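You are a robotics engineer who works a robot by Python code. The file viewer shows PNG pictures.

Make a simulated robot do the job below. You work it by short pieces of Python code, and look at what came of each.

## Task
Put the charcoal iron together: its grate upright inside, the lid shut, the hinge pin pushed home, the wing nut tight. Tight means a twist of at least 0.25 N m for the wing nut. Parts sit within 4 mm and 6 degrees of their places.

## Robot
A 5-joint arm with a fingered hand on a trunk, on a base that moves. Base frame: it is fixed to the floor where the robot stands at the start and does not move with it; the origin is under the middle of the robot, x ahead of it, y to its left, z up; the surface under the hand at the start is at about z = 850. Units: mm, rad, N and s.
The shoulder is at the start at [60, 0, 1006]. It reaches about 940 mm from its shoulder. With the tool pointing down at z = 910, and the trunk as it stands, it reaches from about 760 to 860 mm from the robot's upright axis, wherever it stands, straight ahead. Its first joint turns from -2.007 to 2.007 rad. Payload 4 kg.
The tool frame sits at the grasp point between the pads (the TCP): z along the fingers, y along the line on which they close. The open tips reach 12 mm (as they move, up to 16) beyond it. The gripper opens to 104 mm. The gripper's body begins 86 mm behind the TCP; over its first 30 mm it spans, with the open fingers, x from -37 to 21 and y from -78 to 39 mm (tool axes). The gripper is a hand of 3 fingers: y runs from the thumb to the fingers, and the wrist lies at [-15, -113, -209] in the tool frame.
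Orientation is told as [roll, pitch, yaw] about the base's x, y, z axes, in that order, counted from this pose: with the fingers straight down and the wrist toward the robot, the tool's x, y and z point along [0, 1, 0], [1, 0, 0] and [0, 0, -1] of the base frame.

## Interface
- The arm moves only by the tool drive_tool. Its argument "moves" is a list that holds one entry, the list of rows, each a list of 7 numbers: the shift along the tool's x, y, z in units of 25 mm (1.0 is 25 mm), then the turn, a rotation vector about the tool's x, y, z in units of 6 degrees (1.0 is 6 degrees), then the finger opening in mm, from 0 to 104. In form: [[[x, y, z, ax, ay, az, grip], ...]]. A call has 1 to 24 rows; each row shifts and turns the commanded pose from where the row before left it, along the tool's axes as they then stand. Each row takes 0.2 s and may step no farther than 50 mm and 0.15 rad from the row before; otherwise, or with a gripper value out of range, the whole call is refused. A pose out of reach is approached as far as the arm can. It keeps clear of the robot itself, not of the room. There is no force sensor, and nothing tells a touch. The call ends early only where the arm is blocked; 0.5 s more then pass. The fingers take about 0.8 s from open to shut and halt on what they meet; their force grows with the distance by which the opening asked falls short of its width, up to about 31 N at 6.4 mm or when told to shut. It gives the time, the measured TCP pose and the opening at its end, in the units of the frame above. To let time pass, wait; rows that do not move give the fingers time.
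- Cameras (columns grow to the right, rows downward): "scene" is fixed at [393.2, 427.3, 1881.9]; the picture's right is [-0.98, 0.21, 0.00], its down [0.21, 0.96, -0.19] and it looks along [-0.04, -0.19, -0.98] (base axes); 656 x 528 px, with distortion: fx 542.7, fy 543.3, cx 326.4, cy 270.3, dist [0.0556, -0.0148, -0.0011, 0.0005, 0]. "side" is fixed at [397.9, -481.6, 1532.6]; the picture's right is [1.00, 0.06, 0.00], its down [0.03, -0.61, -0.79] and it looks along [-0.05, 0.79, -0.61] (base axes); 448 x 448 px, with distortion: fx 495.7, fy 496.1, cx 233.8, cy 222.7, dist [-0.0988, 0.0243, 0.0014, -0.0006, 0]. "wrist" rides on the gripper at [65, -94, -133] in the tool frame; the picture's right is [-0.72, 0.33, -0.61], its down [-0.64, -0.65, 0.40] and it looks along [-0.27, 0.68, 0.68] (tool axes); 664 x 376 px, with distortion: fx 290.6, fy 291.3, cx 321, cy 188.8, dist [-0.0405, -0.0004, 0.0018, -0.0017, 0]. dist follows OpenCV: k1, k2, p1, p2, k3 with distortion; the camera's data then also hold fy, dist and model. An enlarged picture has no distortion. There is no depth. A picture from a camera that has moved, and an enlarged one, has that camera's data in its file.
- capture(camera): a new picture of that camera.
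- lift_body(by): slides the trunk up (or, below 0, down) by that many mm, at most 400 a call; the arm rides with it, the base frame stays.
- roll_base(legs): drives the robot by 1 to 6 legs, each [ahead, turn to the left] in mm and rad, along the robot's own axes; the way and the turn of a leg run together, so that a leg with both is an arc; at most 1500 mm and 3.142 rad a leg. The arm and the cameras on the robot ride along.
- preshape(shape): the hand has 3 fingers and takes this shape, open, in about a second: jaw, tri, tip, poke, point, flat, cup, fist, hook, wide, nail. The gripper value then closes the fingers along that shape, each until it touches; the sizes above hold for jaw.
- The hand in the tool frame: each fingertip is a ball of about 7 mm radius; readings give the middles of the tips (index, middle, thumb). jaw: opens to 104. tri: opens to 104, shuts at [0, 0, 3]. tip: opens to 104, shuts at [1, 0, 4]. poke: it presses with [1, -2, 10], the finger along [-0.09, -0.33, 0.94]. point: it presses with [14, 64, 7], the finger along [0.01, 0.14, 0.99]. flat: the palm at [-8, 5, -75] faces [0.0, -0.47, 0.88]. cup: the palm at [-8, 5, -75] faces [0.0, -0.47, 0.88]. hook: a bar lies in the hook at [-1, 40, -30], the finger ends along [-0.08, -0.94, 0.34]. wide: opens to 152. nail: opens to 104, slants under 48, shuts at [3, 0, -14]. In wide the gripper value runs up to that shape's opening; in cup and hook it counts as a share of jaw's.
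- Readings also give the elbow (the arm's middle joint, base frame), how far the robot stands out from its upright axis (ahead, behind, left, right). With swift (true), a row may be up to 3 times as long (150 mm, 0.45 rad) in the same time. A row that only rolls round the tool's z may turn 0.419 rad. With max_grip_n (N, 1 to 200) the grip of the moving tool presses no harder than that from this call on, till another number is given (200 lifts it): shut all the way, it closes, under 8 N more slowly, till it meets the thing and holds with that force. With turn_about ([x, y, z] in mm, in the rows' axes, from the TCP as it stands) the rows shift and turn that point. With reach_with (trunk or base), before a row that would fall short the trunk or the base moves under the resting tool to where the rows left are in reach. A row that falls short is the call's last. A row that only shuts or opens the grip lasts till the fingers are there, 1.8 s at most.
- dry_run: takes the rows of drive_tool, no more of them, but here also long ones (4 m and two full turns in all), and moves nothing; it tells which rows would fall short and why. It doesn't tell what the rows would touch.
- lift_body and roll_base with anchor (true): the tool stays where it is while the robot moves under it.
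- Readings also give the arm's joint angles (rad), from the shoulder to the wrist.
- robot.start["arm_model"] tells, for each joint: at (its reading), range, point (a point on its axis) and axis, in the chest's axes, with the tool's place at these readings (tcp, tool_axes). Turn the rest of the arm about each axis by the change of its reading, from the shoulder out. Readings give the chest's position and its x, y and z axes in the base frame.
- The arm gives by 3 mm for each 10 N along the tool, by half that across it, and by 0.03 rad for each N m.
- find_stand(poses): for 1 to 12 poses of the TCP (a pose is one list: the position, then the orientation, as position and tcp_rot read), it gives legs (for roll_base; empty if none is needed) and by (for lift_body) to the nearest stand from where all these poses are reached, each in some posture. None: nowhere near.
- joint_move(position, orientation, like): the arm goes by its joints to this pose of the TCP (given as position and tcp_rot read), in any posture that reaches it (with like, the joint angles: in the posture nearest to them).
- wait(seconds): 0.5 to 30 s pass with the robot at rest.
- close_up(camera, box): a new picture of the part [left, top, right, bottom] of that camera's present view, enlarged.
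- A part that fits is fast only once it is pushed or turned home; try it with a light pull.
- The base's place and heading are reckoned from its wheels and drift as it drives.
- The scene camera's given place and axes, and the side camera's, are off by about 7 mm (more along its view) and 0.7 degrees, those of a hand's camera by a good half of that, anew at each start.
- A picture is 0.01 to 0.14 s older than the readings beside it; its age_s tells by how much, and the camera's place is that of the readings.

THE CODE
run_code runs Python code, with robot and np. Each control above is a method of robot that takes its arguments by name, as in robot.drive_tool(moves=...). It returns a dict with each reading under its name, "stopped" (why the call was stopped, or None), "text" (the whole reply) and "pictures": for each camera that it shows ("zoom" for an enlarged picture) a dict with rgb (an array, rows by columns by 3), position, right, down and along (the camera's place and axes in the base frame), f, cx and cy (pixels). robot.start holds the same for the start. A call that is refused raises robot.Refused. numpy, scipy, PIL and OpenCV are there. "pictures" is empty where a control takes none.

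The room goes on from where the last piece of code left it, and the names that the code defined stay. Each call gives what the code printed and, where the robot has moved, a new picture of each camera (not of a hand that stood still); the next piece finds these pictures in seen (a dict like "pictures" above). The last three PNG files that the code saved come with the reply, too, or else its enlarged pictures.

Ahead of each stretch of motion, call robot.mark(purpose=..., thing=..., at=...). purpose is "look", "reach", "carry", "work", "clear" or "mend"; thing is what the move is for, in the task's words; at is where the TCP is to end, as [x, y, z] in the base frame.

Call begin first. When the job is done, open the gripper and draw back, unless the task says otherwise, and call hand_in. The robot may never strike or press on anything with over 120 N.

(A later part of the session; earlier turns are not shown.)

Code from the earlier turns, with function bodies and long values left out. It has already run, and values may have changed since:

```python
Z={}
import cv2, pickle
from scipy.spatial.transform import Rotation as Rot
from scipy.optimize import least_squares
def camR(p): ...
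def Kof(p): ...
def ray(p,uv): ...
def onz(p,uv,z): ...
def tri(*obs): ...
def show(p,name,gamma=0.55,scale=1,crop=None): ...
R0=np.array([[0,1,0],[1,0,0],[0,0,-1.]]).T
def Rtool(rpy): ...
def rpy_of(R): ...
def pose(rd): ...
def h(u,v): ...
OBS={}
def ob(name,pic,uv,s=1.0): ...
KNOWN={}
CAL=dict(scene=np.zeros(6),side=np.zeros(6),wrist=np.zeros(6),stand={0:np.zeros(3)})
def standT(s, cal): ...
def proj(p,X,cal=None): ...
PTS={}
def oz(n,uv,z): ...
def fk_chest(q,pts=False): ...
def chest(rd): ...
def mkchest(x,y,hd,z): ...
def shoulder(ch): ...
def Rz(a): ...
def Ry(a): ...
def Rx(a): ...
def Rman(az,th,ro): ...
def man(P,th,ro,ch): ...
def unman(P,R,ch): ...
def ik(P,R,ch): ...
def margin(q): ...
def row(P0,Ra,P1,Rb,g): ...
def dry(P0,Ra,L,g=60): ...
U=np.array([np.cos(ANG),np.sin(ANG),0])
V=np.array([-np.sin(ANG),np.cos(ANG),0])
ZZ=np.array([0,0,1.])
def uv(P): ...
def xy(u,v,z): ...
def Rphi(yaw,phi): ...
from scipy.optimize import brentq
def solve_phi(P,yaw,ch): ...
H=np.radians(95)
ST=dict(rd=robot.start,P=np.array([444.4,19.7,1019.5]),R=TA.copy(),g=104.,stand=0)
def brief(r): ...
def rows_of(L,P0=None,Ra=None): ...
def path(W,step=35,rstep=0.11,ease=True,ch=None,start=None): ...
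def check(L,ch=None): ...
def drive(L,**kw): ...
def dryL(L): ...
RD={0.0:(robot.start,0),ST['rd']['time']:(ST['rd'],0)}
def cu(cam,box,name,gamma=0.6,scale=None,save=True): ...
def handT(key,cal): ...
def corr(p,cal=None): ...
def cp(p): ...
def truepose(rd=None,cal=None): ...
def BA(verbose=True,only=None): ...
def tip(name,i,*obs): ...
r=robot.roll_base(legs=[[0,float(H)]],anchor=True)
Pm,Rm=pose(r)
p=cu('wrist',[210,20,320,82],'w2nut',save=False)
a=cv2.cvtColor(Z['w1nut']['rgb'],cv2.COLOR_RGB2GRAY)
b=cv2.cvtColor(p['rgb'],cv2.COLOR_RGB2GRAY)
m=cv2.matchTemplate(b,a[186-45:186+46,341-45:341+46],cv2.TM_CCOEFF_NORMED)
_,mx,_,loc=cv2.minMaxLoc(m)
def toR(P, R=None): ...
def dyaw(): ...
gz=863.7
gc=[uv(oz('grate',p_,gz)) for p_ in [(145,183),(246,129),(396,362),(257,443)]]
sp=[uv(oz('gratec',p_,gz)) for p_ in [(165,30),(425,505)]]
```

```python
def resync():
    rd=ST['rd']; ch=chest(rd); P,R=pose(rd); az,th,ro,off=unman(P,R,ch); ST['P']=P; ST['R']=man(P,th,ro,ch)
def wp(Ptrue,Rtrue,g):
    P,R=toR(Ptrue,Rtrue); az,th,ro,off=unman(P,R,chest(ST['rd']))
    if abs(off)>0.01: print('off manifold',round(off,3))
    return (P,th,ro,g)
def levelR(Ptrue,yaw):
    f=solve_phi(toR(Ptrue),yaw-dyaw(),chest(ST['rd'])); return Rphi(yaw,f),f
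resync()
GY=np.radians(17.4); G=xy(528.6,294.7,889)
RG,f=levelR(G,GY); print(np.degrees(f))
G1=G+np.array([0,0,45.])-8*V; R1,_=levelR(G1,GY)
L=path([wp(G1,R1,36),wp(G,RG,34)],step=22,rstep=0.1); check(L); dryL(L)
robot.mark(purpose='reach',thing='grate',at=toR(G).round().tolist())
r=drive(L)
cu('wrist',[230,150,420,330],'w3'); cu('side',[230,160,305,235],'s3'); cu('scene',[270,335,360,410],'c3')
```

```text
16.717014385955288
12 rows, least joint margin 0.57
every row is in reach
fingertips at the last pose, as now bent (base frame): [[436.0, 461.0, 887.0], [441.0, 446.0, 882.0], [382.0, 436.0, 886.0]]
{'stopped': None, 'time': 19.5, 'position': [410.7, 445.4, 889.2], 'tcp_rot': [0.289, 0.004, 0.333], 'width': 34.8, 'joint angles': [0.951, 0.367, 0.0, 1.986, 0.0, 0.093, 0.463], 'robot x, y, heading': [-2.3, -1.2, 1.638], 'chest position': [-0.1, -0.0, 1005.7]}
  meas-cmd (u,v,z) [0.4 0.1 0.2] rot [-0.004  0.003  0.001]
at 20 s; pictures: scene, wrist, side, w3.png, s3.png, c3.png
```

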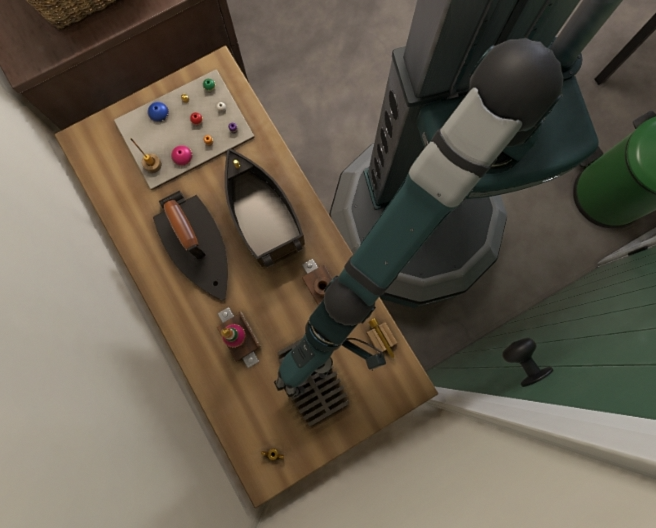

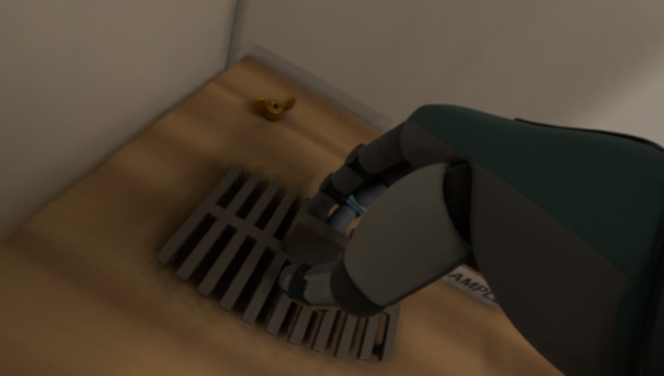

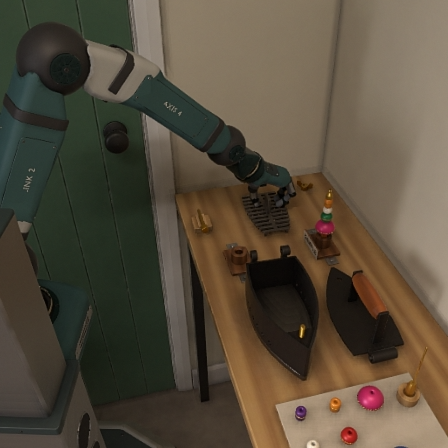

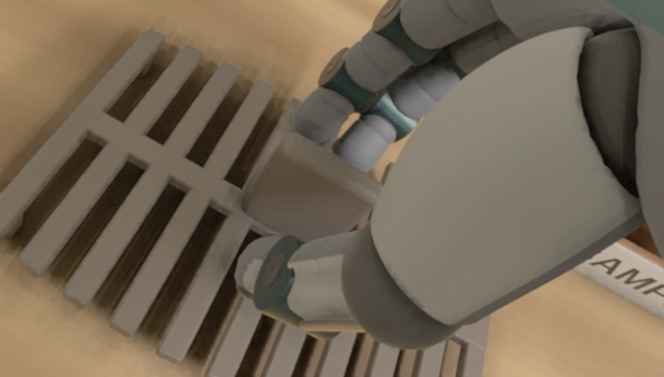

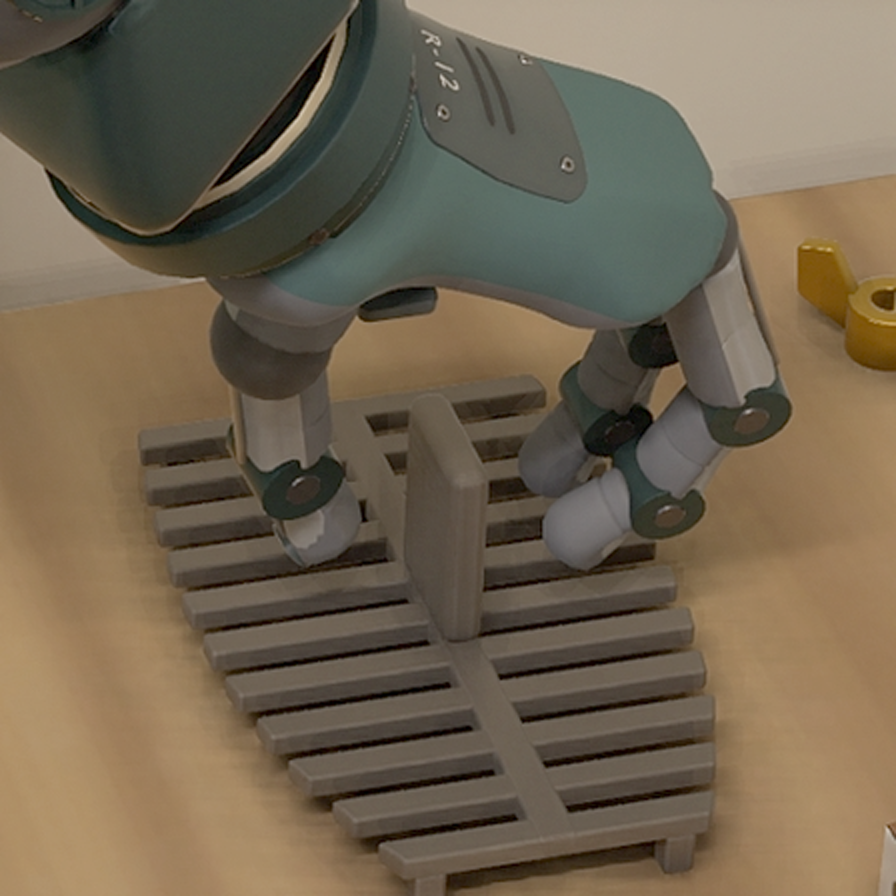

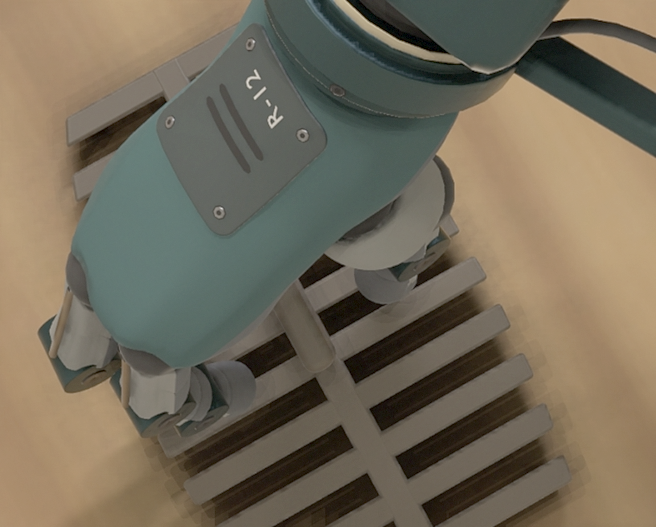

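```python
tip('th3',2,('s3',h(319,525),2.5),('c3',(385,276),3)); tip('md3',1,('s3',h(584,529),2.5)); tip('ix3',0,('s3',h(558,457),3),('c3',(228,386),3))
ob('g_rf','w3',(150,30),2)
BA(only=['tab_n','tab_f','g_rf','stud','b_rf'])
Pt,Rt=truepose(); print(uv(Pt))
def intool(p,uv_,x):
    o,v=ray(cp(Z[p]),uv_); Pt,Rt=truepose(RD[Z[p]['key']][0]); o=Rt.T@(o-Pt); v=Rt.T@v; return (o+v*(x-o[0])/v[0]).round(1)
def capfit(side_uv,scene_uv,w=15):
    o1,v1=ray(cp(Z[side_uv[0]]),side_uv[1]);o2,v2=ray(cp(Z[scene_uv[0]]),scene_uv[1]); Pt,Rt=truepose(RD[Z[side_uv[0]]['key']][0])
    A=np.zeros((3,3));b=np.zeros(3)
    for o,v,s in((o1,v1,1),(o2,v2,-1)):
        o=Rt.T@(o-Pt)+s*np.array([w/2,0,0]);v=Rt.T@v;M=np.eye(3)-np.outer(v,v);A+=M;b+=M@o
    return np.linalg.solve(A,b).round(1)
print('mid PIP',capfit(('s3',h(752,420)),('c3',(93,375))),'idx PIP',capfit(('s3',h(655,345)),('c3',(165,424))),'idx DIP',capfit(('s3',h(620,430)),('c3',(206,419))),'th IP',capfit(('s3',h(302,488)),('c3',(425,260))))
for nm,a,b in [('s1',(441,111),(170,122)),('s2',(567,165),(220,213)),('s3',(525,60),(303,135))]: pass
print(ST['rd']['fingertips'])
for nm,pic,u_ in [('midPIP open','slid',h(153,159)),('midDIP open','slid',h(141,279)),('midPIP 44','shand1',h(686,719)),('midDIP 44','shand1',h(549,812)),('midPIP 34','s3',h(752,420)),('midDIP 34','s3',h(670,516))]:
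    print(nm,intool(pic,u_,-20),intool(pic,u_,-23))
```

```text
{'scene': array([ -3.601,  -3.748,  -2.27 , -13.442,   3.103,  -8.176]), 'side': array([ 0.131,  2.369, -6.786,  1.358,  0.497,  2.664]), 'wrist': array([-3.258,  4.91 ,  4.592, -0.434,  0.915,  1.78 ]), 'stand': {0: array([0., 0., 0.]), 1: array([  5.274, -13.202, -28.073])}}
{0.0: array([-0. , -0. ,  0.4, -0.3, -0.9, -0.5]), 3.3: array([-0. ,  0.1, -0.1,  0.1, -0.8,  0.5]), 16.8: array([-0.1, -0.2, -0.6, -0.2,  1.7, -0.2]), 19.5: array([ 0.1,  0.2,  0.3,  0.6, -0.3,  0.1])}
stud [ 462.7 -113.2  944.2]; b_rf [511.8  61.7 928.8]; tab_n [529.  282.  902.9]; tab_f [529.2 308.7 901.1]; g_rf [569.1 366.1 862.8]; 
big: [('md0', 'slid', array([ 0.4, -9.1])), ('tab_f', 'w1grate', array([5.4, 1.3])), ('g_rf', 'w3', array([-1.2, -3.7])), ('th3', 's3', array([ 0. , -5.5])), ('ix3', 'c3', array([-2.2,  6.5]))]
[529.4 295.3 889.5]
mid PIP [-10.8  49.3 -32.5] idx PIP [  9.5  37.9 -32.8] idx DIP [  7.   31.7 -12. ] th IP [  0.8 -34.2 -16.9]
[[6.5, 24.7, 4.9], [-10.8, 23.1, 4.5], [1.1, -25.0, 2.6]]
midPIP open [-20.   62.8 -39.6] [-23.   62.1 -42.6]
midDIP open [-20.   64.2 -11.6] [-23.   63.5 -14.7]
midPIP 44 [-20.   50.7 -34.7] [-23.   48.6 -35.4]
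midDIP 44 [-20.   40.5  -7.5] [-23.   38.5  -8.3]
midPIP 34 [-20.   48.5 -34.6] [-23.   46.9 -38.6]
midDIP 34 [-20.   36.8  -8.8] [-23.   35.2 -12.9]
at 20 s; pictures: none, as the robot has not moved
```

```python
def Rlev(yaw,phi,tilt=0): return Rz(yaw)@Ry(-tilt)@Rx(phi)@R0
def levelR(Ptrue,yaw,tilt=0):
    P=toR(Ptrue); ch=chest(ST['rd'])
    f=brentq(lambda f:unman(P,Rlev(yaw-dyaw(),f,tilt),ch)[3],-1.2,1.2); return Rlev(yaw,f,tilt),f
G=xy(528.0,294.5,894.8); RG,f=levelR(G,GY,np.radians(10)); print(np.degrees(f))
L=path([wp(G,RG,18)],step=10,rstep=0.09); L.append((L[-1][0],L[-1][1],0.))
check(L); dryL(L)
robot.mark(purpose='reach',thing='grate',at=toR(G).round().tolist())
r=drive(L); print(r['fingertips'])
cu('wrist',[140,130,420,376],'w4'); cu('side',[230,160,305,235],'s4'); cu('scene',[265,330,365,435],'c4')
```

```text
20.213544141443418
6 rows, least joint margin 0.44
every row is in reach
fingertips at the last pose, as now bent (base frame): [[431.0, 459.0, 897.0], [437.0, 444.0, 892.0], [387.0, 438.0, 888.0]]
{'stopped': None, 'time': 22.0, 'position': [409.8, 444.4, 894.9], 'tcp_rot': [0.351, -0.173, 0.33], 'width': 3.8, 'joint angles': [0.951, 0.33, 0.0, 2.126, 0.0, -0.197, 0.454], 'robot x, y, heading': [-2.3, -1.2, 1.638], 'chest position': [-0.1, -0.0, 1005.7]}
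  meas-cmd (u,v,z) [ 0.1 -0.   0.1] rot [-0.002  0.001 -0.002]
[[7.3, 8.5, 3.5], [-10.1, 7.8, 3.9], [0.9, -9.2, 1.9]]
at 22 s; pictures: scene, wrist, side, w4.png, s4.png, c4.png
```

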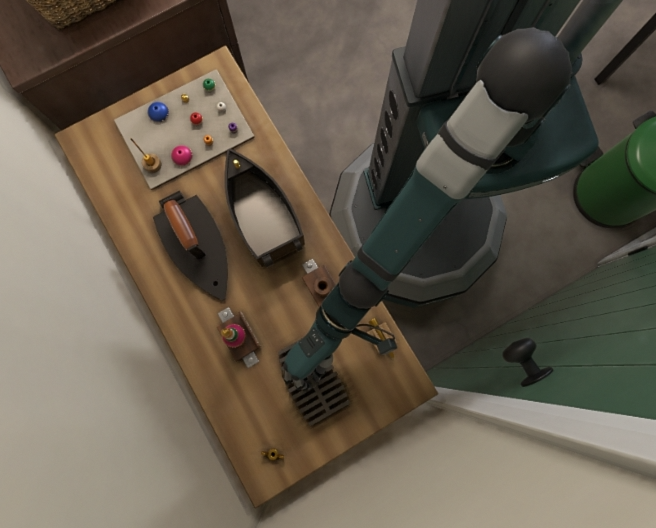

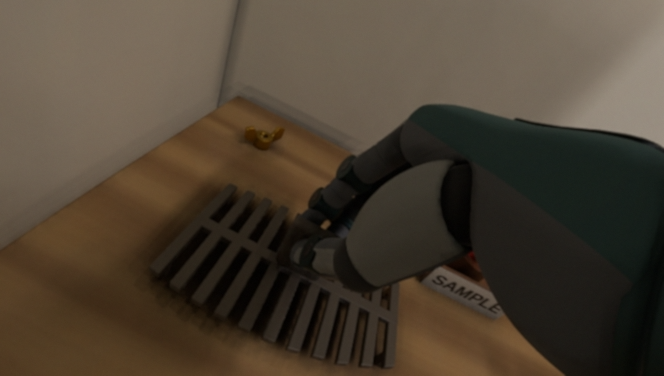

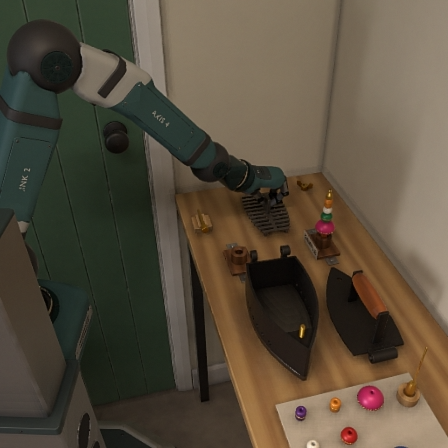

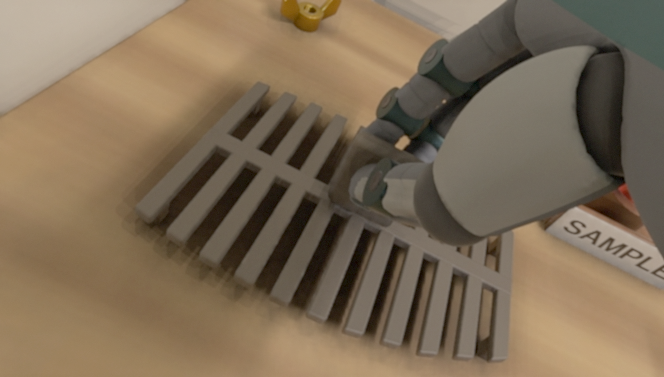

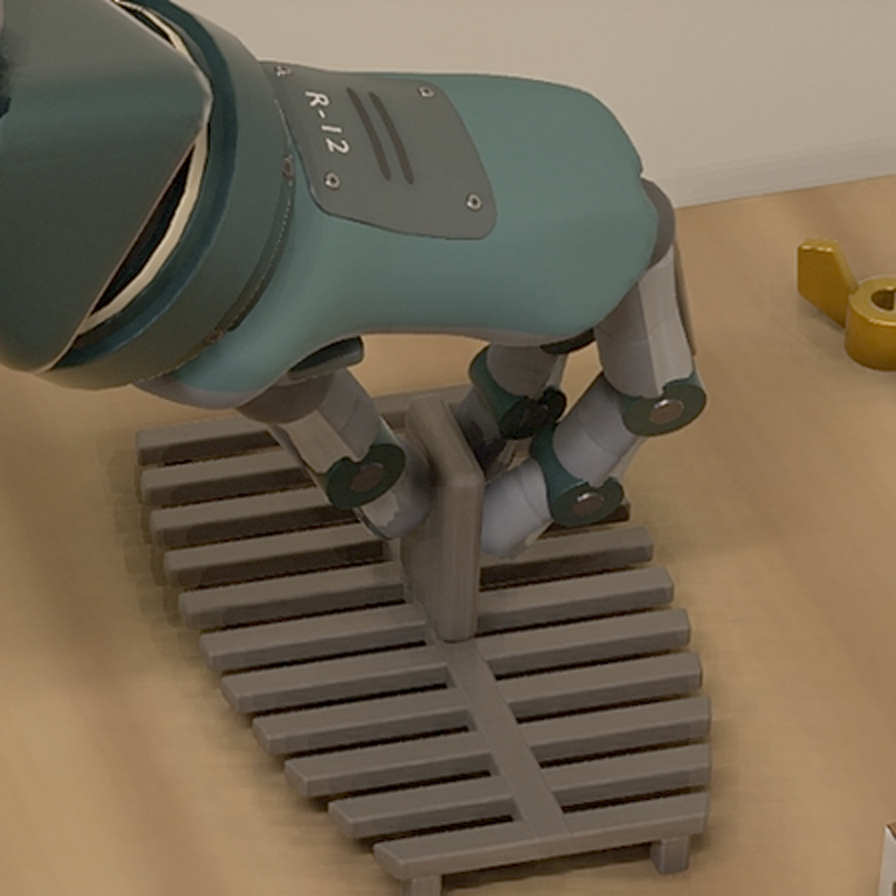

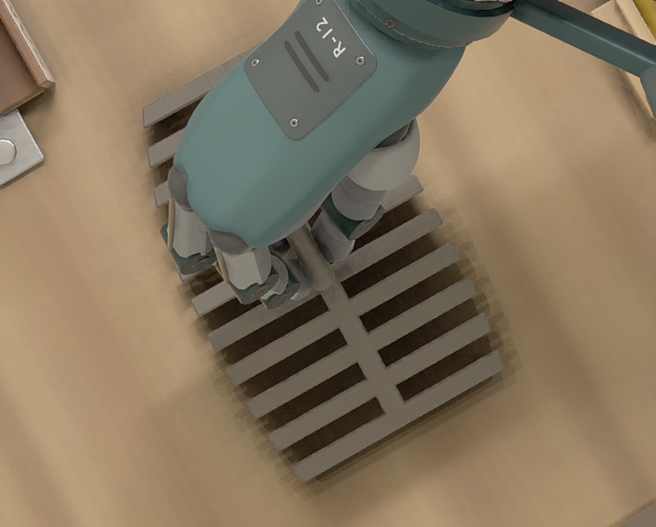

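```python
GRASP=dict(rd=ST['rd'])
G2=G+np.array([0,0,115.]); R2,f=levelR(G2,GY,np.radians(10))
G1=G+np.array([0,0,12.])
L=path([wp(G1,RG,0)],step=6,ease=False)
az,th,ro,off=unman(L[-1][0],L[-1][1],chest(ST['rd']))
L+=path([wp(G2,R2,0)],step=28,start=np.r_[L[-1][0],th,ro,0]); check(L)
robot.mark(purpose='carry',thing='grate',at=toR(G2).round().tolist())
r=drive(L); print(r['fingertips'])
cu('wrist',[140,130,420,376],'w5'); cu('side',[230,130,310,210],'s5')
```

```text
8 rows, least joint margin 0.44
{'stopped': None, 'time': 24.0, 'position': [409.4, 444.8, 1006.7], 'tcp_rot': [0.352, -0.173, 0.33], 'width': 2.3, 'joint angles': [0.951, 0.126, 0.0, 2.018, 0.0, 0.115, 0.456], 'robot x, y, heading': [-2.3, -1.2, 1.638], 'chest position': [-0.1, -0.0, 1005.7]}
  meas-cmd (u,v,z) [-0.2  0.5 -3.1] rot [-0.001  0.001 -0.002]
[[4.8, 7.4, 4.0], [-9.0, 7.7, 4.9], [1.8, -8.5, 0.8]]
at 24 s; pictures: scene, wrist, side, w5.png, s5.png
```

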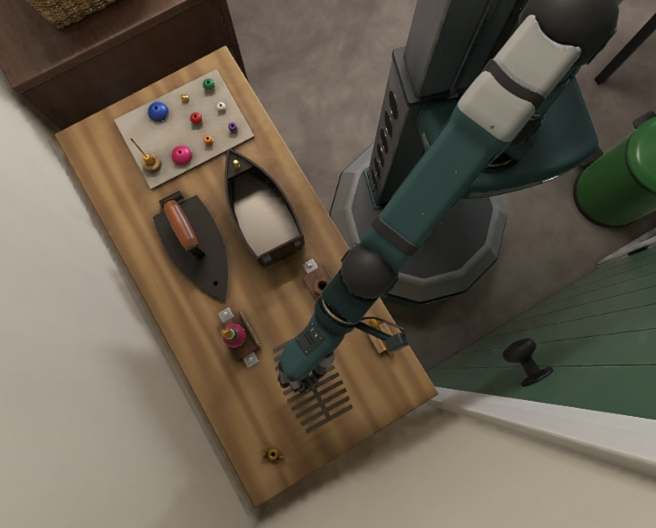

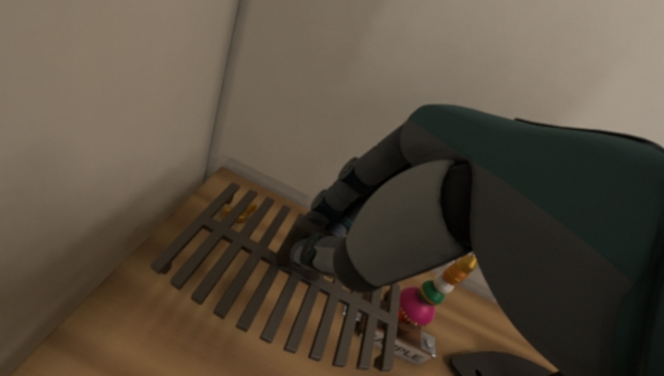

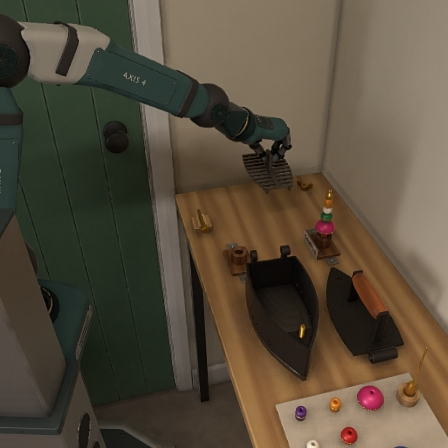

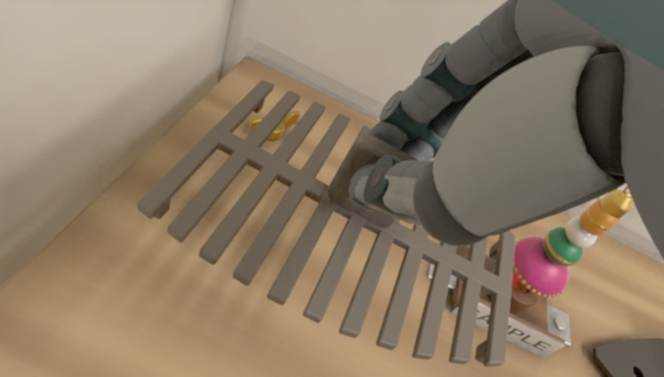

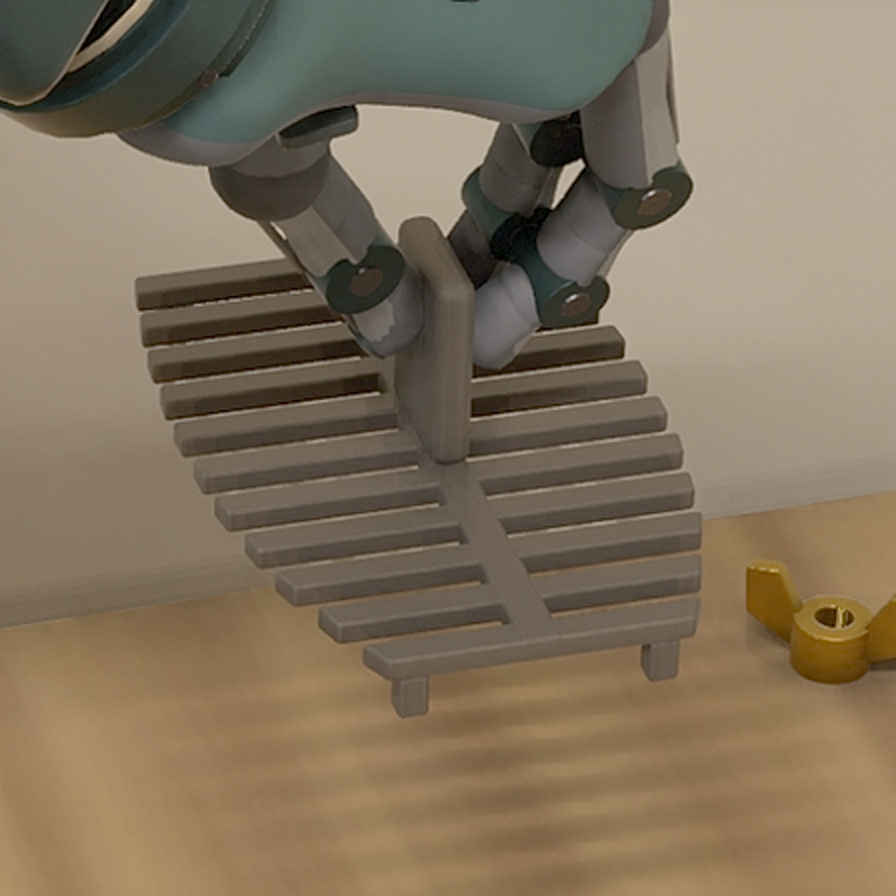

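```python
def ride(legs,stand,**kw):
    c0=chest(ST['rd']); Pc=c0[1].T@(ST['P']-c0[0]); Rc=c0[1].T@ST['R']
    r=robot.roll_base(legs=legs,**kw); brief(r)
    if r['stopped']: print(r['text'])
    c1=chest(r); ST.update(rd=r,P=c1[0]+c1[1]@Pc,R=c1[1]@Rc); CAL['stand'][stand]=CAL['stand'][ST['stand']].copy(); ST['stand']=stand
    Pm,Rm=pose(r); print('  meas-cmd',uv(Pm-ST['P']),Rot.from_matrix(Rm@ST['R'].T).as_rotvec().round(4)); return r
c0=chest(ST['rd'])
robot.mark(purpose='carry',thing='grate',at=(ST['P']-308*c0[1][:,0]).round().tolist())
r=ride([[-308,0]],2)
print(uv(truepose()[0]))
cu('wrist',[140,130,420,376],'w6'); cu('side',[235,200,335,300],'s6'); cu('scene',[205,130,335,275],'c6')
```

```text
{'stopped': None, 'time': 26.3, 'position': [435.3, 122.8, 1008.4], 'tcp_rot': [0.351, -0.173, 0.326], 'width': 2.4, 'joint angles': [0.951, 0.126, 0.0, 2.018, 0.0, 0.115, 0.456], 'robot x, y, heading': [23.4, -316.1, 1.645], 'chest position': [25.4, -318.8, 1006.7]}
  meas-cmd [-2.5  0.3 -2.6] [-0.003  0.001 -0.   ]
[ 451.8  -19.  1008.4]
at 26 s; pictures: scene, wrist, side, w6.png, s6.png, c6.png
```

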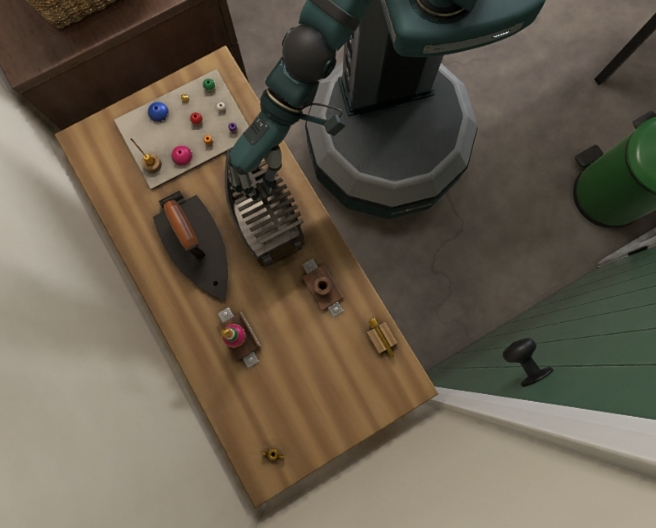

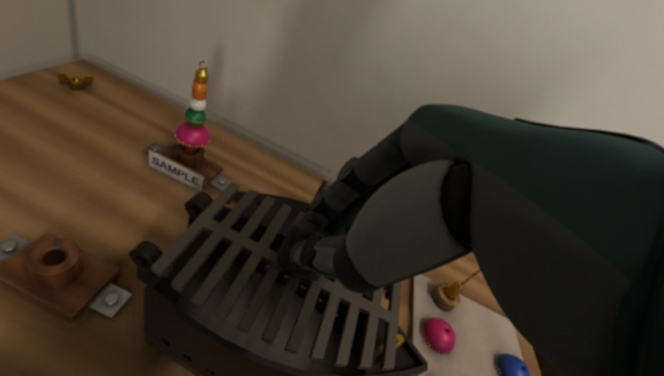

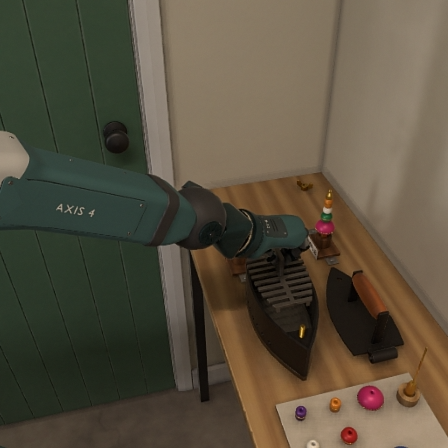

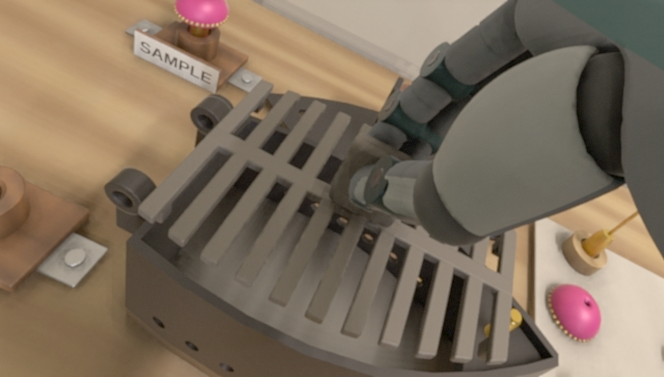

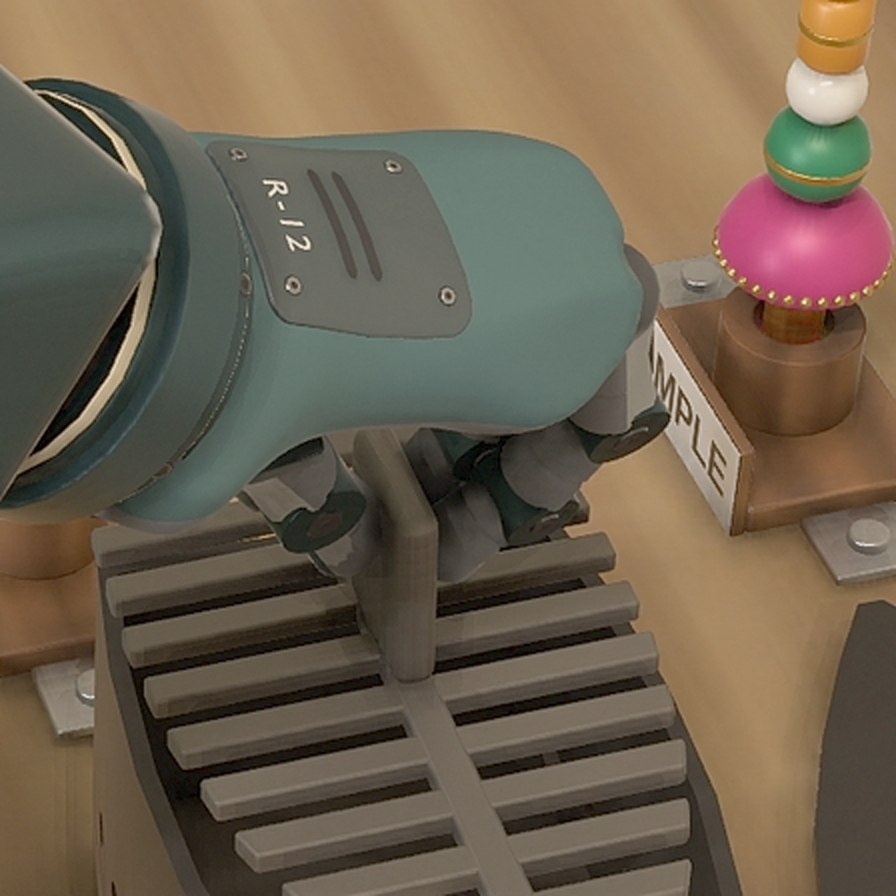

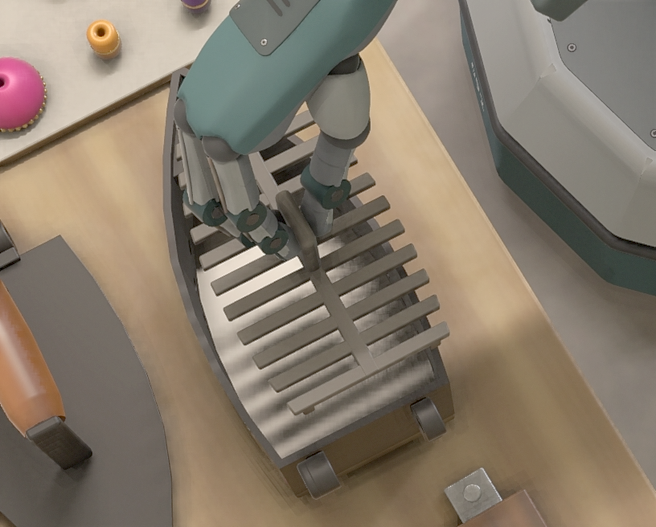

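```python
cu('scene',[220,100,310,172],'c6b'); cu('side',[255,270,330,345],'s6b'); cu('wrist',[0,50,260,330],'w6b')
```

```text
at 26 s; pictures: c6b.png, s6b.png, w6b.png
```

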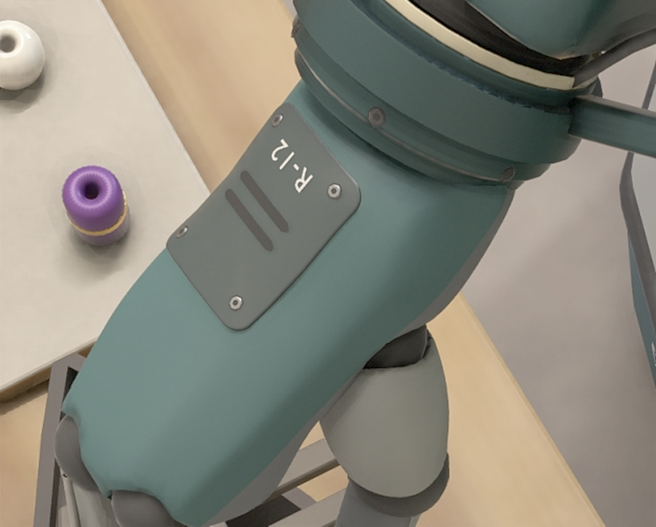

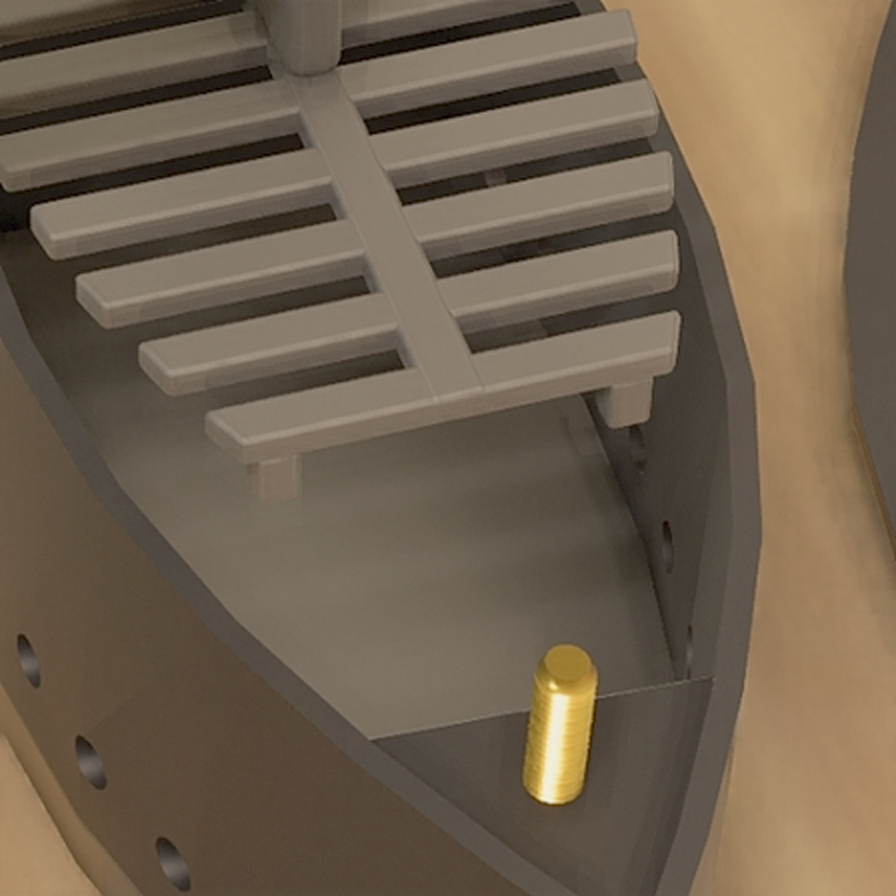

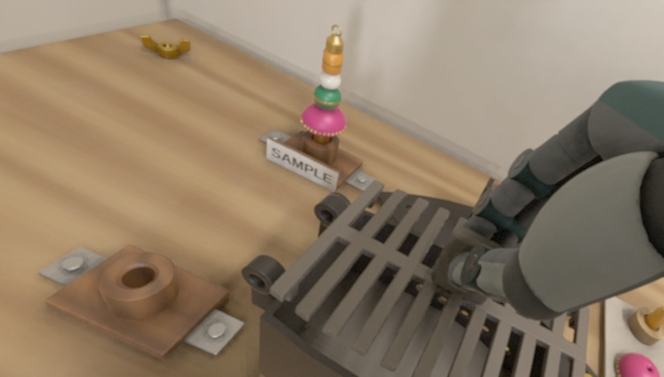

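```python
TOOLPT={}
def BA(verbose=True,only=None):
    names=[n for n in OBS if n not in KNOWN and len(OBS[n])>1]
    st=[s for s in CAL['stand'] if s!=0]
    keys=sorted({Z[a]['key'] for n in OBS for a,_,_ in OBS[n] if Z[a]['cam']=='wrist' or n.startswith('T:')}|{KNOWN[n][0]['time'] for n in KNOWN})
    def init(n):
        if n in PTS: return PTS[n]
        if n.startswith('T:'): return np.array([-15,10,-110.])
        return tri(*[(cp(Z[a]),uv_) for a,uv_,s in OBS[n]])[0]
    X0=[init(n) for n in names]
    x0=np.r_[CAL['scene'],CAL['side'],CAL['wrist'],np.ravel([CAL['stand'][s] for s in st]),np.ravel([CAL['key'].get(k,np.zeros(6)) for k in keys]),np.ravel(X0)]
    n1=18+3*len(st); n0=n1+6*len(keys)
    def un(x):
        cal=dict(scene=x[:6],side=x[6:12],wrist=x[12:18],stand={0:np.zeros(3)},key={})
        for i,s in enumerate(st): cal['stand'][s]=x[18+3*i:21+3*i]
        for i,k in enumerate(keys): cal['key'][k]=x[n1+6*i:n1+6*i+6]
        return cal,dict(zip(names,x[n0:].reshape(-1,3)))
    by={}
    for n in list(names)+list(KNOWN):
        for a,uv_,s in OBS.get(n,[]): by.setdefault(a,[]).append((n,uv_,s))
    by={a:([t[0] for t in l],np.array([t[1] for t in l],float),np.array([t[2] for t in l],float)[:,None]) for a,l in by.items()}
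    def f(x,det=False):
        cal,P=un(x); r=[];D=[]
        TP={k:truepose(RD[k][0],cal) for k in keys}
        for n,(rd,pt,s) in KNOWN.items():
            t,R=TP[rd['time']]; P[n]=t+R@np.array(pt)
        for a,(ns,uvs,ss) in by.items():
            X=np.array([TP[Z[a]['key']][0]+TP[Z[a]['key']][1]@P[n] if n.startswith('T:') else P[n] for n in ns])
            e=proj(Z[a],X,cal)-uvs; r.append((e/ss).ravel())
            if det: D+=[(n,a,e_,s_[0]) for n,e_,s_ in zip(ns,e,ss)]
        r+= [x[:6]/[5,5,8,9,9,9],x[6:12]/[5,5,8,9,9,9],x[12:18]/[3,3,4,5,5,5]]
        for i,s in enumerate(st): r.append(x[18+3*i:21+3*i]/[20,20,40])
        for k in keys: r.append(cal['key'][k]/[.5,.5,.5,2,2,2])
        return D if det else np.concatenate(r)
    s=least_squares(f,x0,loss='soft_l1',f_scale=2,max_nfev=15,ftol=1e-4); cal,P=un(s.x); CAL.update(cal); PTS.update(P)
    if verbose:
        print({k:CAL[k] for k in ('scene','side','wrist','stand')}); print({k:v.round(1) for k,v in list(CAL['key'].items())[-4:]})
        for n in P:
            if only is None or any(n.startswith(o) for o in only): print(n,P[n].round(1) if n.startswith('T:') else uv(P[n]),end='; ')
        print('\nbig:',[(n,a,e.round(1)) for n,a,e,s_ in f(s.x,True) if np.abs(e).max()>1.8*s_])
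for pic,d in {'sgrate':dict(B=h(373,634),A=h(385,776),D=h(598,769)),'s3':dict(A=h(441,111),D=h(525,60),C=h(567,165)),'s4':dict(B=h(282,70),A=h(332,180),D=h(426,92),C=h(474,201)),
  's6':dict(B=h(237,153),A=h(293,285),D=h(393,166),C=h(448,295)),'c3':dict(A=(251,45),B=(303,135),C=(170,122),D=(220,213)),'c4':dict(B=(360,60),C=(255,62),D=(294,122)),
  'c6b':dict(A=(278,119),B=(334,191),C=(182,232),D=(236,303))}.items():
    for k,v in d.items(): ob('T:'+k,pic,v,1.0)
ob('socket','w6b',(139,274),1.5);ob('scrA','w6b',(217,329));ob('scrB','w6b',(73,263));ob('nut','w6b',(168,46),1.5);ob('pink','w6',(588,303));ob('bnose_in','w6',(549,357),1.5);ob('b_rn','w6',(127,241),1.5)
ob('scrC','mid',(121,281));ob('scrC','s6',h(870,533));ob('scrC','w6',(248,77))
ob('stud','s6b',h(568,664))
ob('h_rf','c6',(296,414),1.5);ob('h_rf','w6',(263,81),1.5)
ob('h_rn','c6',(449,333),1.5);ob('h_rn','w6',(140,209),1.5);ob('h_rn','s6',h(93,536),2)
ob('h_fn','s6b',h(240,447),1.5);ob('h_fn','w6',(507,362),1.5)
ob('h_ff','s6b',h(675,357),1.5);ob('h_ff','w6',(514,236),1.5)
ob('g_fn','sgrate2',h(408,682),1.5);ob('g_fn','grate',(243,129),1.5);ob('g_fn','w2grate',(421,368),1.5)
ob('g_ff','sgrate2',h(709,630),1.5);ob('g_ff','grate',(145,181),1.5)
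import time; t=time.time(); BA(only=['T:','h_','g_','b_','stud','bnose','blk','tab']); print(time.time()-t)
print(uv(truepose()[0]))
```

```text
{'scene': array([ -4.658,  -0.818,  -0.931, -10.916,   3.709,  -8.514]), 'side': array([ 3.22 ,  4.774, -4.655,  2.907, -1.964,  3.491]), 'wrist': array([-3.22 ,  3.785,  7.543, -0.508, -0.435,  1.624]), 'stand': {0: array([0., 0., 0.]), 1: array([  2.843, -14.527, -28.871]), 2: array([  2.164, -15.655, -28.135])}}
{16.8: array([ 1.5,  0.2, -0.4,  0.5,  1.9, -0.2]), 19.5: array([ 0. ,  0.3,  3.1,  0.1, -2.5, -0.7]), 22.0: array([-0.8, -0.8,  2. , -0.1, -0.5, -0.4]), 26.3: array([ 0.4, -0. ,  0.9,  2.4, -2.6,  0.1])}
stud [ 463.4 -113.3  942.9]; bnose_in [ 462.9 -145.5  926.8]; b_rf [512.4  61.7 927.5]; b_rf_in [509.2  57.9 927.4]; b_rn_in [422.   59.1 927.4]; blk [ 490.3 -101.2  919.1]; tab_n [529.4 282.  902.1]; tab_f [529.5 308.5 900.4]; g_rf [569.2 365.6 862.6]; g_rn [487.6 364.4 863. ]; b_rn [418.7  63.  927.2]; T:B [   2.8  -21.6 -128.5]; T:A [ -21.9  -21.  -128.7]; T:D [   3.2    3.6 -110.7]; T:C [ -21.8    4.  -110.6]; h_rf [493.7  52.3 974.7]; h_rn [412.2  50.9 958. ]; h_fn [422.8 -94.6 974. ]; h_ff [482.2 -93.7 974.8]; g_fn [500.9 220.7 861.9]; g_ff [558.4 220.6 863.4]; 
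big: [('ix0', 'nose', array([  4.6, -13.5])), ('h_rf', 'w6', array([-3.1, -0.2])), ('h_rn', 'w6', array([ 1.9, 17.4])), ('h_ff', 'w6', array([ 0.7, -3.4])), ('md0', 'slid', array([ -8.3, -14.8])), ('nut', 'nut', array([-0.1, -3.7])), ('scrB', 'w6b', array([ 0.5, -2. ])), ('tab_f', 'w1grate', array([5.5, 1.6])), ('md1', 'w1grate', array([6.4, 8. ])), ('ix2', 'w2grate', array([-4.,  7.])), ('md2', 'w2grate', array([ 0.5, 10. ])), ('h_rn', 's6', array([ -4.9, -21.3])), ('th3', 'c3', array([ 9.4, -8.2])), ('ix3', 'c3', array([6.3, 0.2])), ('th3', 's3', array([ -6.6, -12.2])), ('md3', 's3', array([-9.6, -5. ])), ('ix3', 's3', array([-5.7, -3.6])), ('h_rn', 'c6', array([-2.1,  6.1])), ('ix2', 'shand2', array([-5.1, -2.4])), ('md2', 'shand2', array([-4.8, -2. ])), ('th2', 'shand2', array([-6.6, -3.3]))]
6.183403253555298
[ 448.5  -20.6 1009.3]
at 26 s; pictures: none, as the robot has not moved
```

```python
OBS['h_rn']=[o for o in OBS['h_rn'] if o[0]!='s6']; PTS.pop('h_rn')
def resid(pref):
    for n in OBS:
        if n.startswith(pref):
            out=[]
            for a,uv_,s in OBS[n]:
                if n.startswith('T:'): t,R=truepose(RD[Z[a]['key']][0]); X=t+R@PTS[n]
                elif n in KNOWN: t,R=truepose(KNOWN[n][0]); X=t+R@np.array(KNOWN[n][1])
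                else: X=PTS[n]
                out.append((a,(proj(Z[a],X)[0]-uv_).round(1).tolist()))
            print(n,out)
BA(only=['T:','h_']); resid('T:'); print(CAL['key'])
for k,(rd,s) in RD.items():
    c=chest(rd); pp,rr=fk_chest(np.array(rd['joint angles'])); Pm,Rm=pose(rd); print(k,(c[0]+c[1]@pp-Pm).round(1),Rot.from_matrix(c[1]@rr@Rm.T).as_rotvec().round(4),rd['chest axes'])
```

```text
{'scene': array([ -2.359,  -9.569,  -1.945, -19.263,   1.928,  -7.98 ]), 'side': array([ 0.208, -1.381, -6.794, -2.188,  0.345,  4.477]), 'wrist': array([-3.409,  4.245,  4.554, -1.885,  0.703,  1.211]), 'stand': {0: array([0., 0., 0.]), 1: array([  5.366, -13.077, -28.248]), 2: array([  5.101, -12.932, -28.79 ])}}
{16.8: array([-0.1, -0.3, -0.7, -0.3,  1.9, -0.1]), 19.5: array([-0.1,  0.4,  0.3, -1.3, -0.3, -0. ]), 22.0: array([ 0.2, -0.1,  0.1,  0.1,  0.3,  0.1]), 26.3: array([ 0. , -0. ,  0.2,  1.4, -0.4, -0.1])}
T:B [   2.9  -25.8 -133.6]; T:A [ -21.7  -25.2 -133.9]; T:D [   3.1   -0.6 -115.7]; T:C [ -21.6   -0.2 -115.6]; h_rf [492.7  52.7 976.6]; h_rn [410.6  52.2 973.8]; h_fn [422.4 -92.7 974.9]; h_ff [481.7 -91.9 975.6]; 
big: [('bnose_in', 'w6', array([3.9, 0.3])), ('h_ff', 'w6', array([ 0.4, -2.9])), ('tab_f', 'w1grate', array([5.5, 1.6])), ('md1', 'w1grate', array([5.5, 4.2])), ('md2', 'w2grate', array([-0.3,  6.2])), ('ix3', 'c3', array([-2.1,  7.4])), ('th3', 's3', array([ 0.1, -7. ]))]
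T:B [('sgrate', [0.9, 0.1]), ('s4', [0.6, 0.2]), ('s6', [0.5, 0.2]), ('c3', [0.3, 0.2]), ('c4', [0.4, -0.2]), ('c6b', [0.9, -0.4])]
T:A [('sgrate', [-1.0, -0.2]), ('s3', [0.1, 0.5]), ('s4', [-0.0, -0.1]), ('s6', [-0.0, -0.6]), ('c3', [-0.4, -0.2]), ('c6b', [-0.5, 0.4])]
T:D [('sgrate', [0.1, 0.1]), ('s3', [-0.6, 0.2]), ('s4', [-0.1, -0.2]), ('s6', [0.1, -0.4]), ('c3', [-0.4, -0.4]), ('c4', [0.2, 0.2]), ('c6b', [0.0, 0.2])]
T:C [('s3', [-0.4, -0.0]), ('s4', [0.1, 0.3]), ('s6', [0.1, -0.1]), ('c3', [-0.1, 0.2]), ('c4', [0.2, 0.0]), ('c6b', [-0.1, -0.2])]
{0.0: array([-0.059, -0.037,  0.215, -0.079, -0.647, -0.278]), 3.3: array([ 0.041,  0.134, -0.206,  0.266, -0.74 ,  0.542]), 16.8: array([-0.096, -0.287, -0.715, -0.288,  1.864, -0.088]), 19.5: array([-0.081,  0.396,  0.296, -1.25 , -0.307, -0.009]), 22.0: array([ 0.182, -0.1  ,  0.083,  0.07 ,  0.302,  0.118]), 26.3: array([ 0.003, -0.008,  0.161,  1.417, -0.406, -0.077])}
0.0 [ 0.9 -1.1  1.3] [ 0.    -0.002 -0.001] [[1.0, 0.0, 0.0], [0.0, 1.0, -0.0001], [0.0, 0.0001, 1.0]]
3.3 [-0.3 -0.1 -0.1] [-0.001 -0.001  0.004] [[1.0, 0.0, 0.0001], [0.0, 1.0, -0.0001], [-0.0001, 0.0001, 1.0]]
16.8 [ 1.  -0.  -0.2] [-0.001  0.001 -0.   ] [[-0.0775, 0.997, 0.0001], [-0.997, -0.0775, 0.0], [0.0, -0.0001, 1.0]]
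19.5 [ 0.1  0.4 -0.3] [ 0.001  0.001 -0.001] [[-0.077, 0.997, -0.0001], [-0.997, -0.077, 0.0001], [0.0001, 0.0001, 1.0]]
22.0 [-0.2  0.2  0. ] [-0.     0.     0.004] [[-0.077, 0.997, 0.0], [-0.997, -0.077, 0.0001], [0.0001, 0.0001, 1.0]]
24.0 [-0.4 -0.7  1.1] [0.    0.001 0.002] [[-0.077, 0.997, -0.0001], [-0.997, -0.077, 0.0002], [0.0002, 0.0002, 1.0]]
26.3 [1.8 0.1 0.6] [0.001 0.001 0.   ] [[-0.0712, 0.9975, 0.0002], [-0.9975, -0.0712, 0.0001], [0.0002, -0.0002, 1.0]]
at 26 s; pictures: none, as the robot has not moved
```

```python
def moved(c,c2,Rd,free):
    """commanded pose (true frame) after the held thing's point c goes to c2 and it turns by Rd; slack taken about axis free"""
    Rs,ts=standT(ST['stand'],CAL); Pc=Rs@ST['P']+ts; Rc=Rs@ST['R']; ch=chest(ST['rd'])
    def g(a):
        Ra=Rot.from_rotvec(a*np.array(free)).as_matrix()@Rd; return c2+Ra@(Pc-c),Ra@Rc
    a=brentq(lambda a:unman(*toR(*g(a)),ch)[3],-0.3,0.3); print('slack deg',round(np.degrees(a),2)); return g(a)
def RV_(ax,deg): return Rot.from_rotvec(np.radians(deg)*np.array(ax)).as_matrix()
for n in ['b_rf_in','b_rn_in','bnose_in','stud','b_rf','b_rn']: print(n,uv(PTS[n]))
BR=(PTS['b_rf_in']+PTS['b_rn_in'])/2; BV=BR-PTS['bnose_in']; BV[2]=0; BV/=np.linalg.norm(BV); BU=np.cross(BV,ZZ); BYAW=np.arctan2(BU[1],BU[0]); print(np.degrees(BYAW),uv(BR))
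def bf(P): d=np.array(P)-BR; return np.array([d@BU,d@BV,P[2]]).round(1)
def fb(a,b,z): p=BR+a*BU+b*BV; p[2]=z; return p
print('body inner',[bf(oz('body',p_,BR[2])) for p_ in [(212,41),(205,150),(211,235),(268,362),(445,245),(408,185)]])
hc=(PTS['h_rf']+PTS['h_rn']+PTS['h_fn']+PTS['h_ff'])/4
Pn,Rn=moved(hc,fb(0,-2.6-72.4,948),RV_(ZZ,np.degrees(BYAW)-16.95)@RV_(V,1.4),U)
L=path([wp(Pn,Rn,0)],step=10); check(L)
robot.mark(purpose='carry',thing='grate',at=toR(Pn).round().tolist())
r=drive(L)
cu('wrist',[140,130,420,376],'w7'); cu('side',[245,255,330,340],'s7'); cu('scene',[215,170,315,272],'c7')
```

```text
b_rf_in [508.4  58.  929.1]
b_rn_in [421.3  59.3 929.2]
bnose_in [ 462.1 -144.6  928.3]
stud [ 462.5 -112.6  944.6]
b_rf [511.6  61.7 929.2]
b_rn [417.9  63.2 929.1]
15.835676435919778 [464.8  58.6 929.1]
body inner [array([   0.9, -202.5,  929.1]), array([  28.5, -153.6,  929.1]), array([  44.8, -113.6,  929.1]), array([ 48.4, -44.2, 929.1]), array([-53. , -56.5, 929.1]), array([-51. , -91.8, 929.1])]
slack deg 0.55
6 rows, least joint margin 0.45
{'stopped': None, 'time': 27.6, 'position': [447.7, 130.1, 982.7], 'tcp_rot': [0.366, -0.149, 0.303], 'width': 2.3, 'joint angles': [0.956, 0.201, 0.0, 1.997, 0.0, 0.079, 0.482], 'robot x, y, heading': [23.4, -315.9, 1.645], 'chest position': [25.4, -318.3, 1006.7]}
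  meas-cmd (u,v,z) [-1.3  0.3 -1. ] rot [ 0.003  0.002 -0.002]
at 28 s; pictures: scene, wrist, side, w7.png, s7.png, c7.png
```

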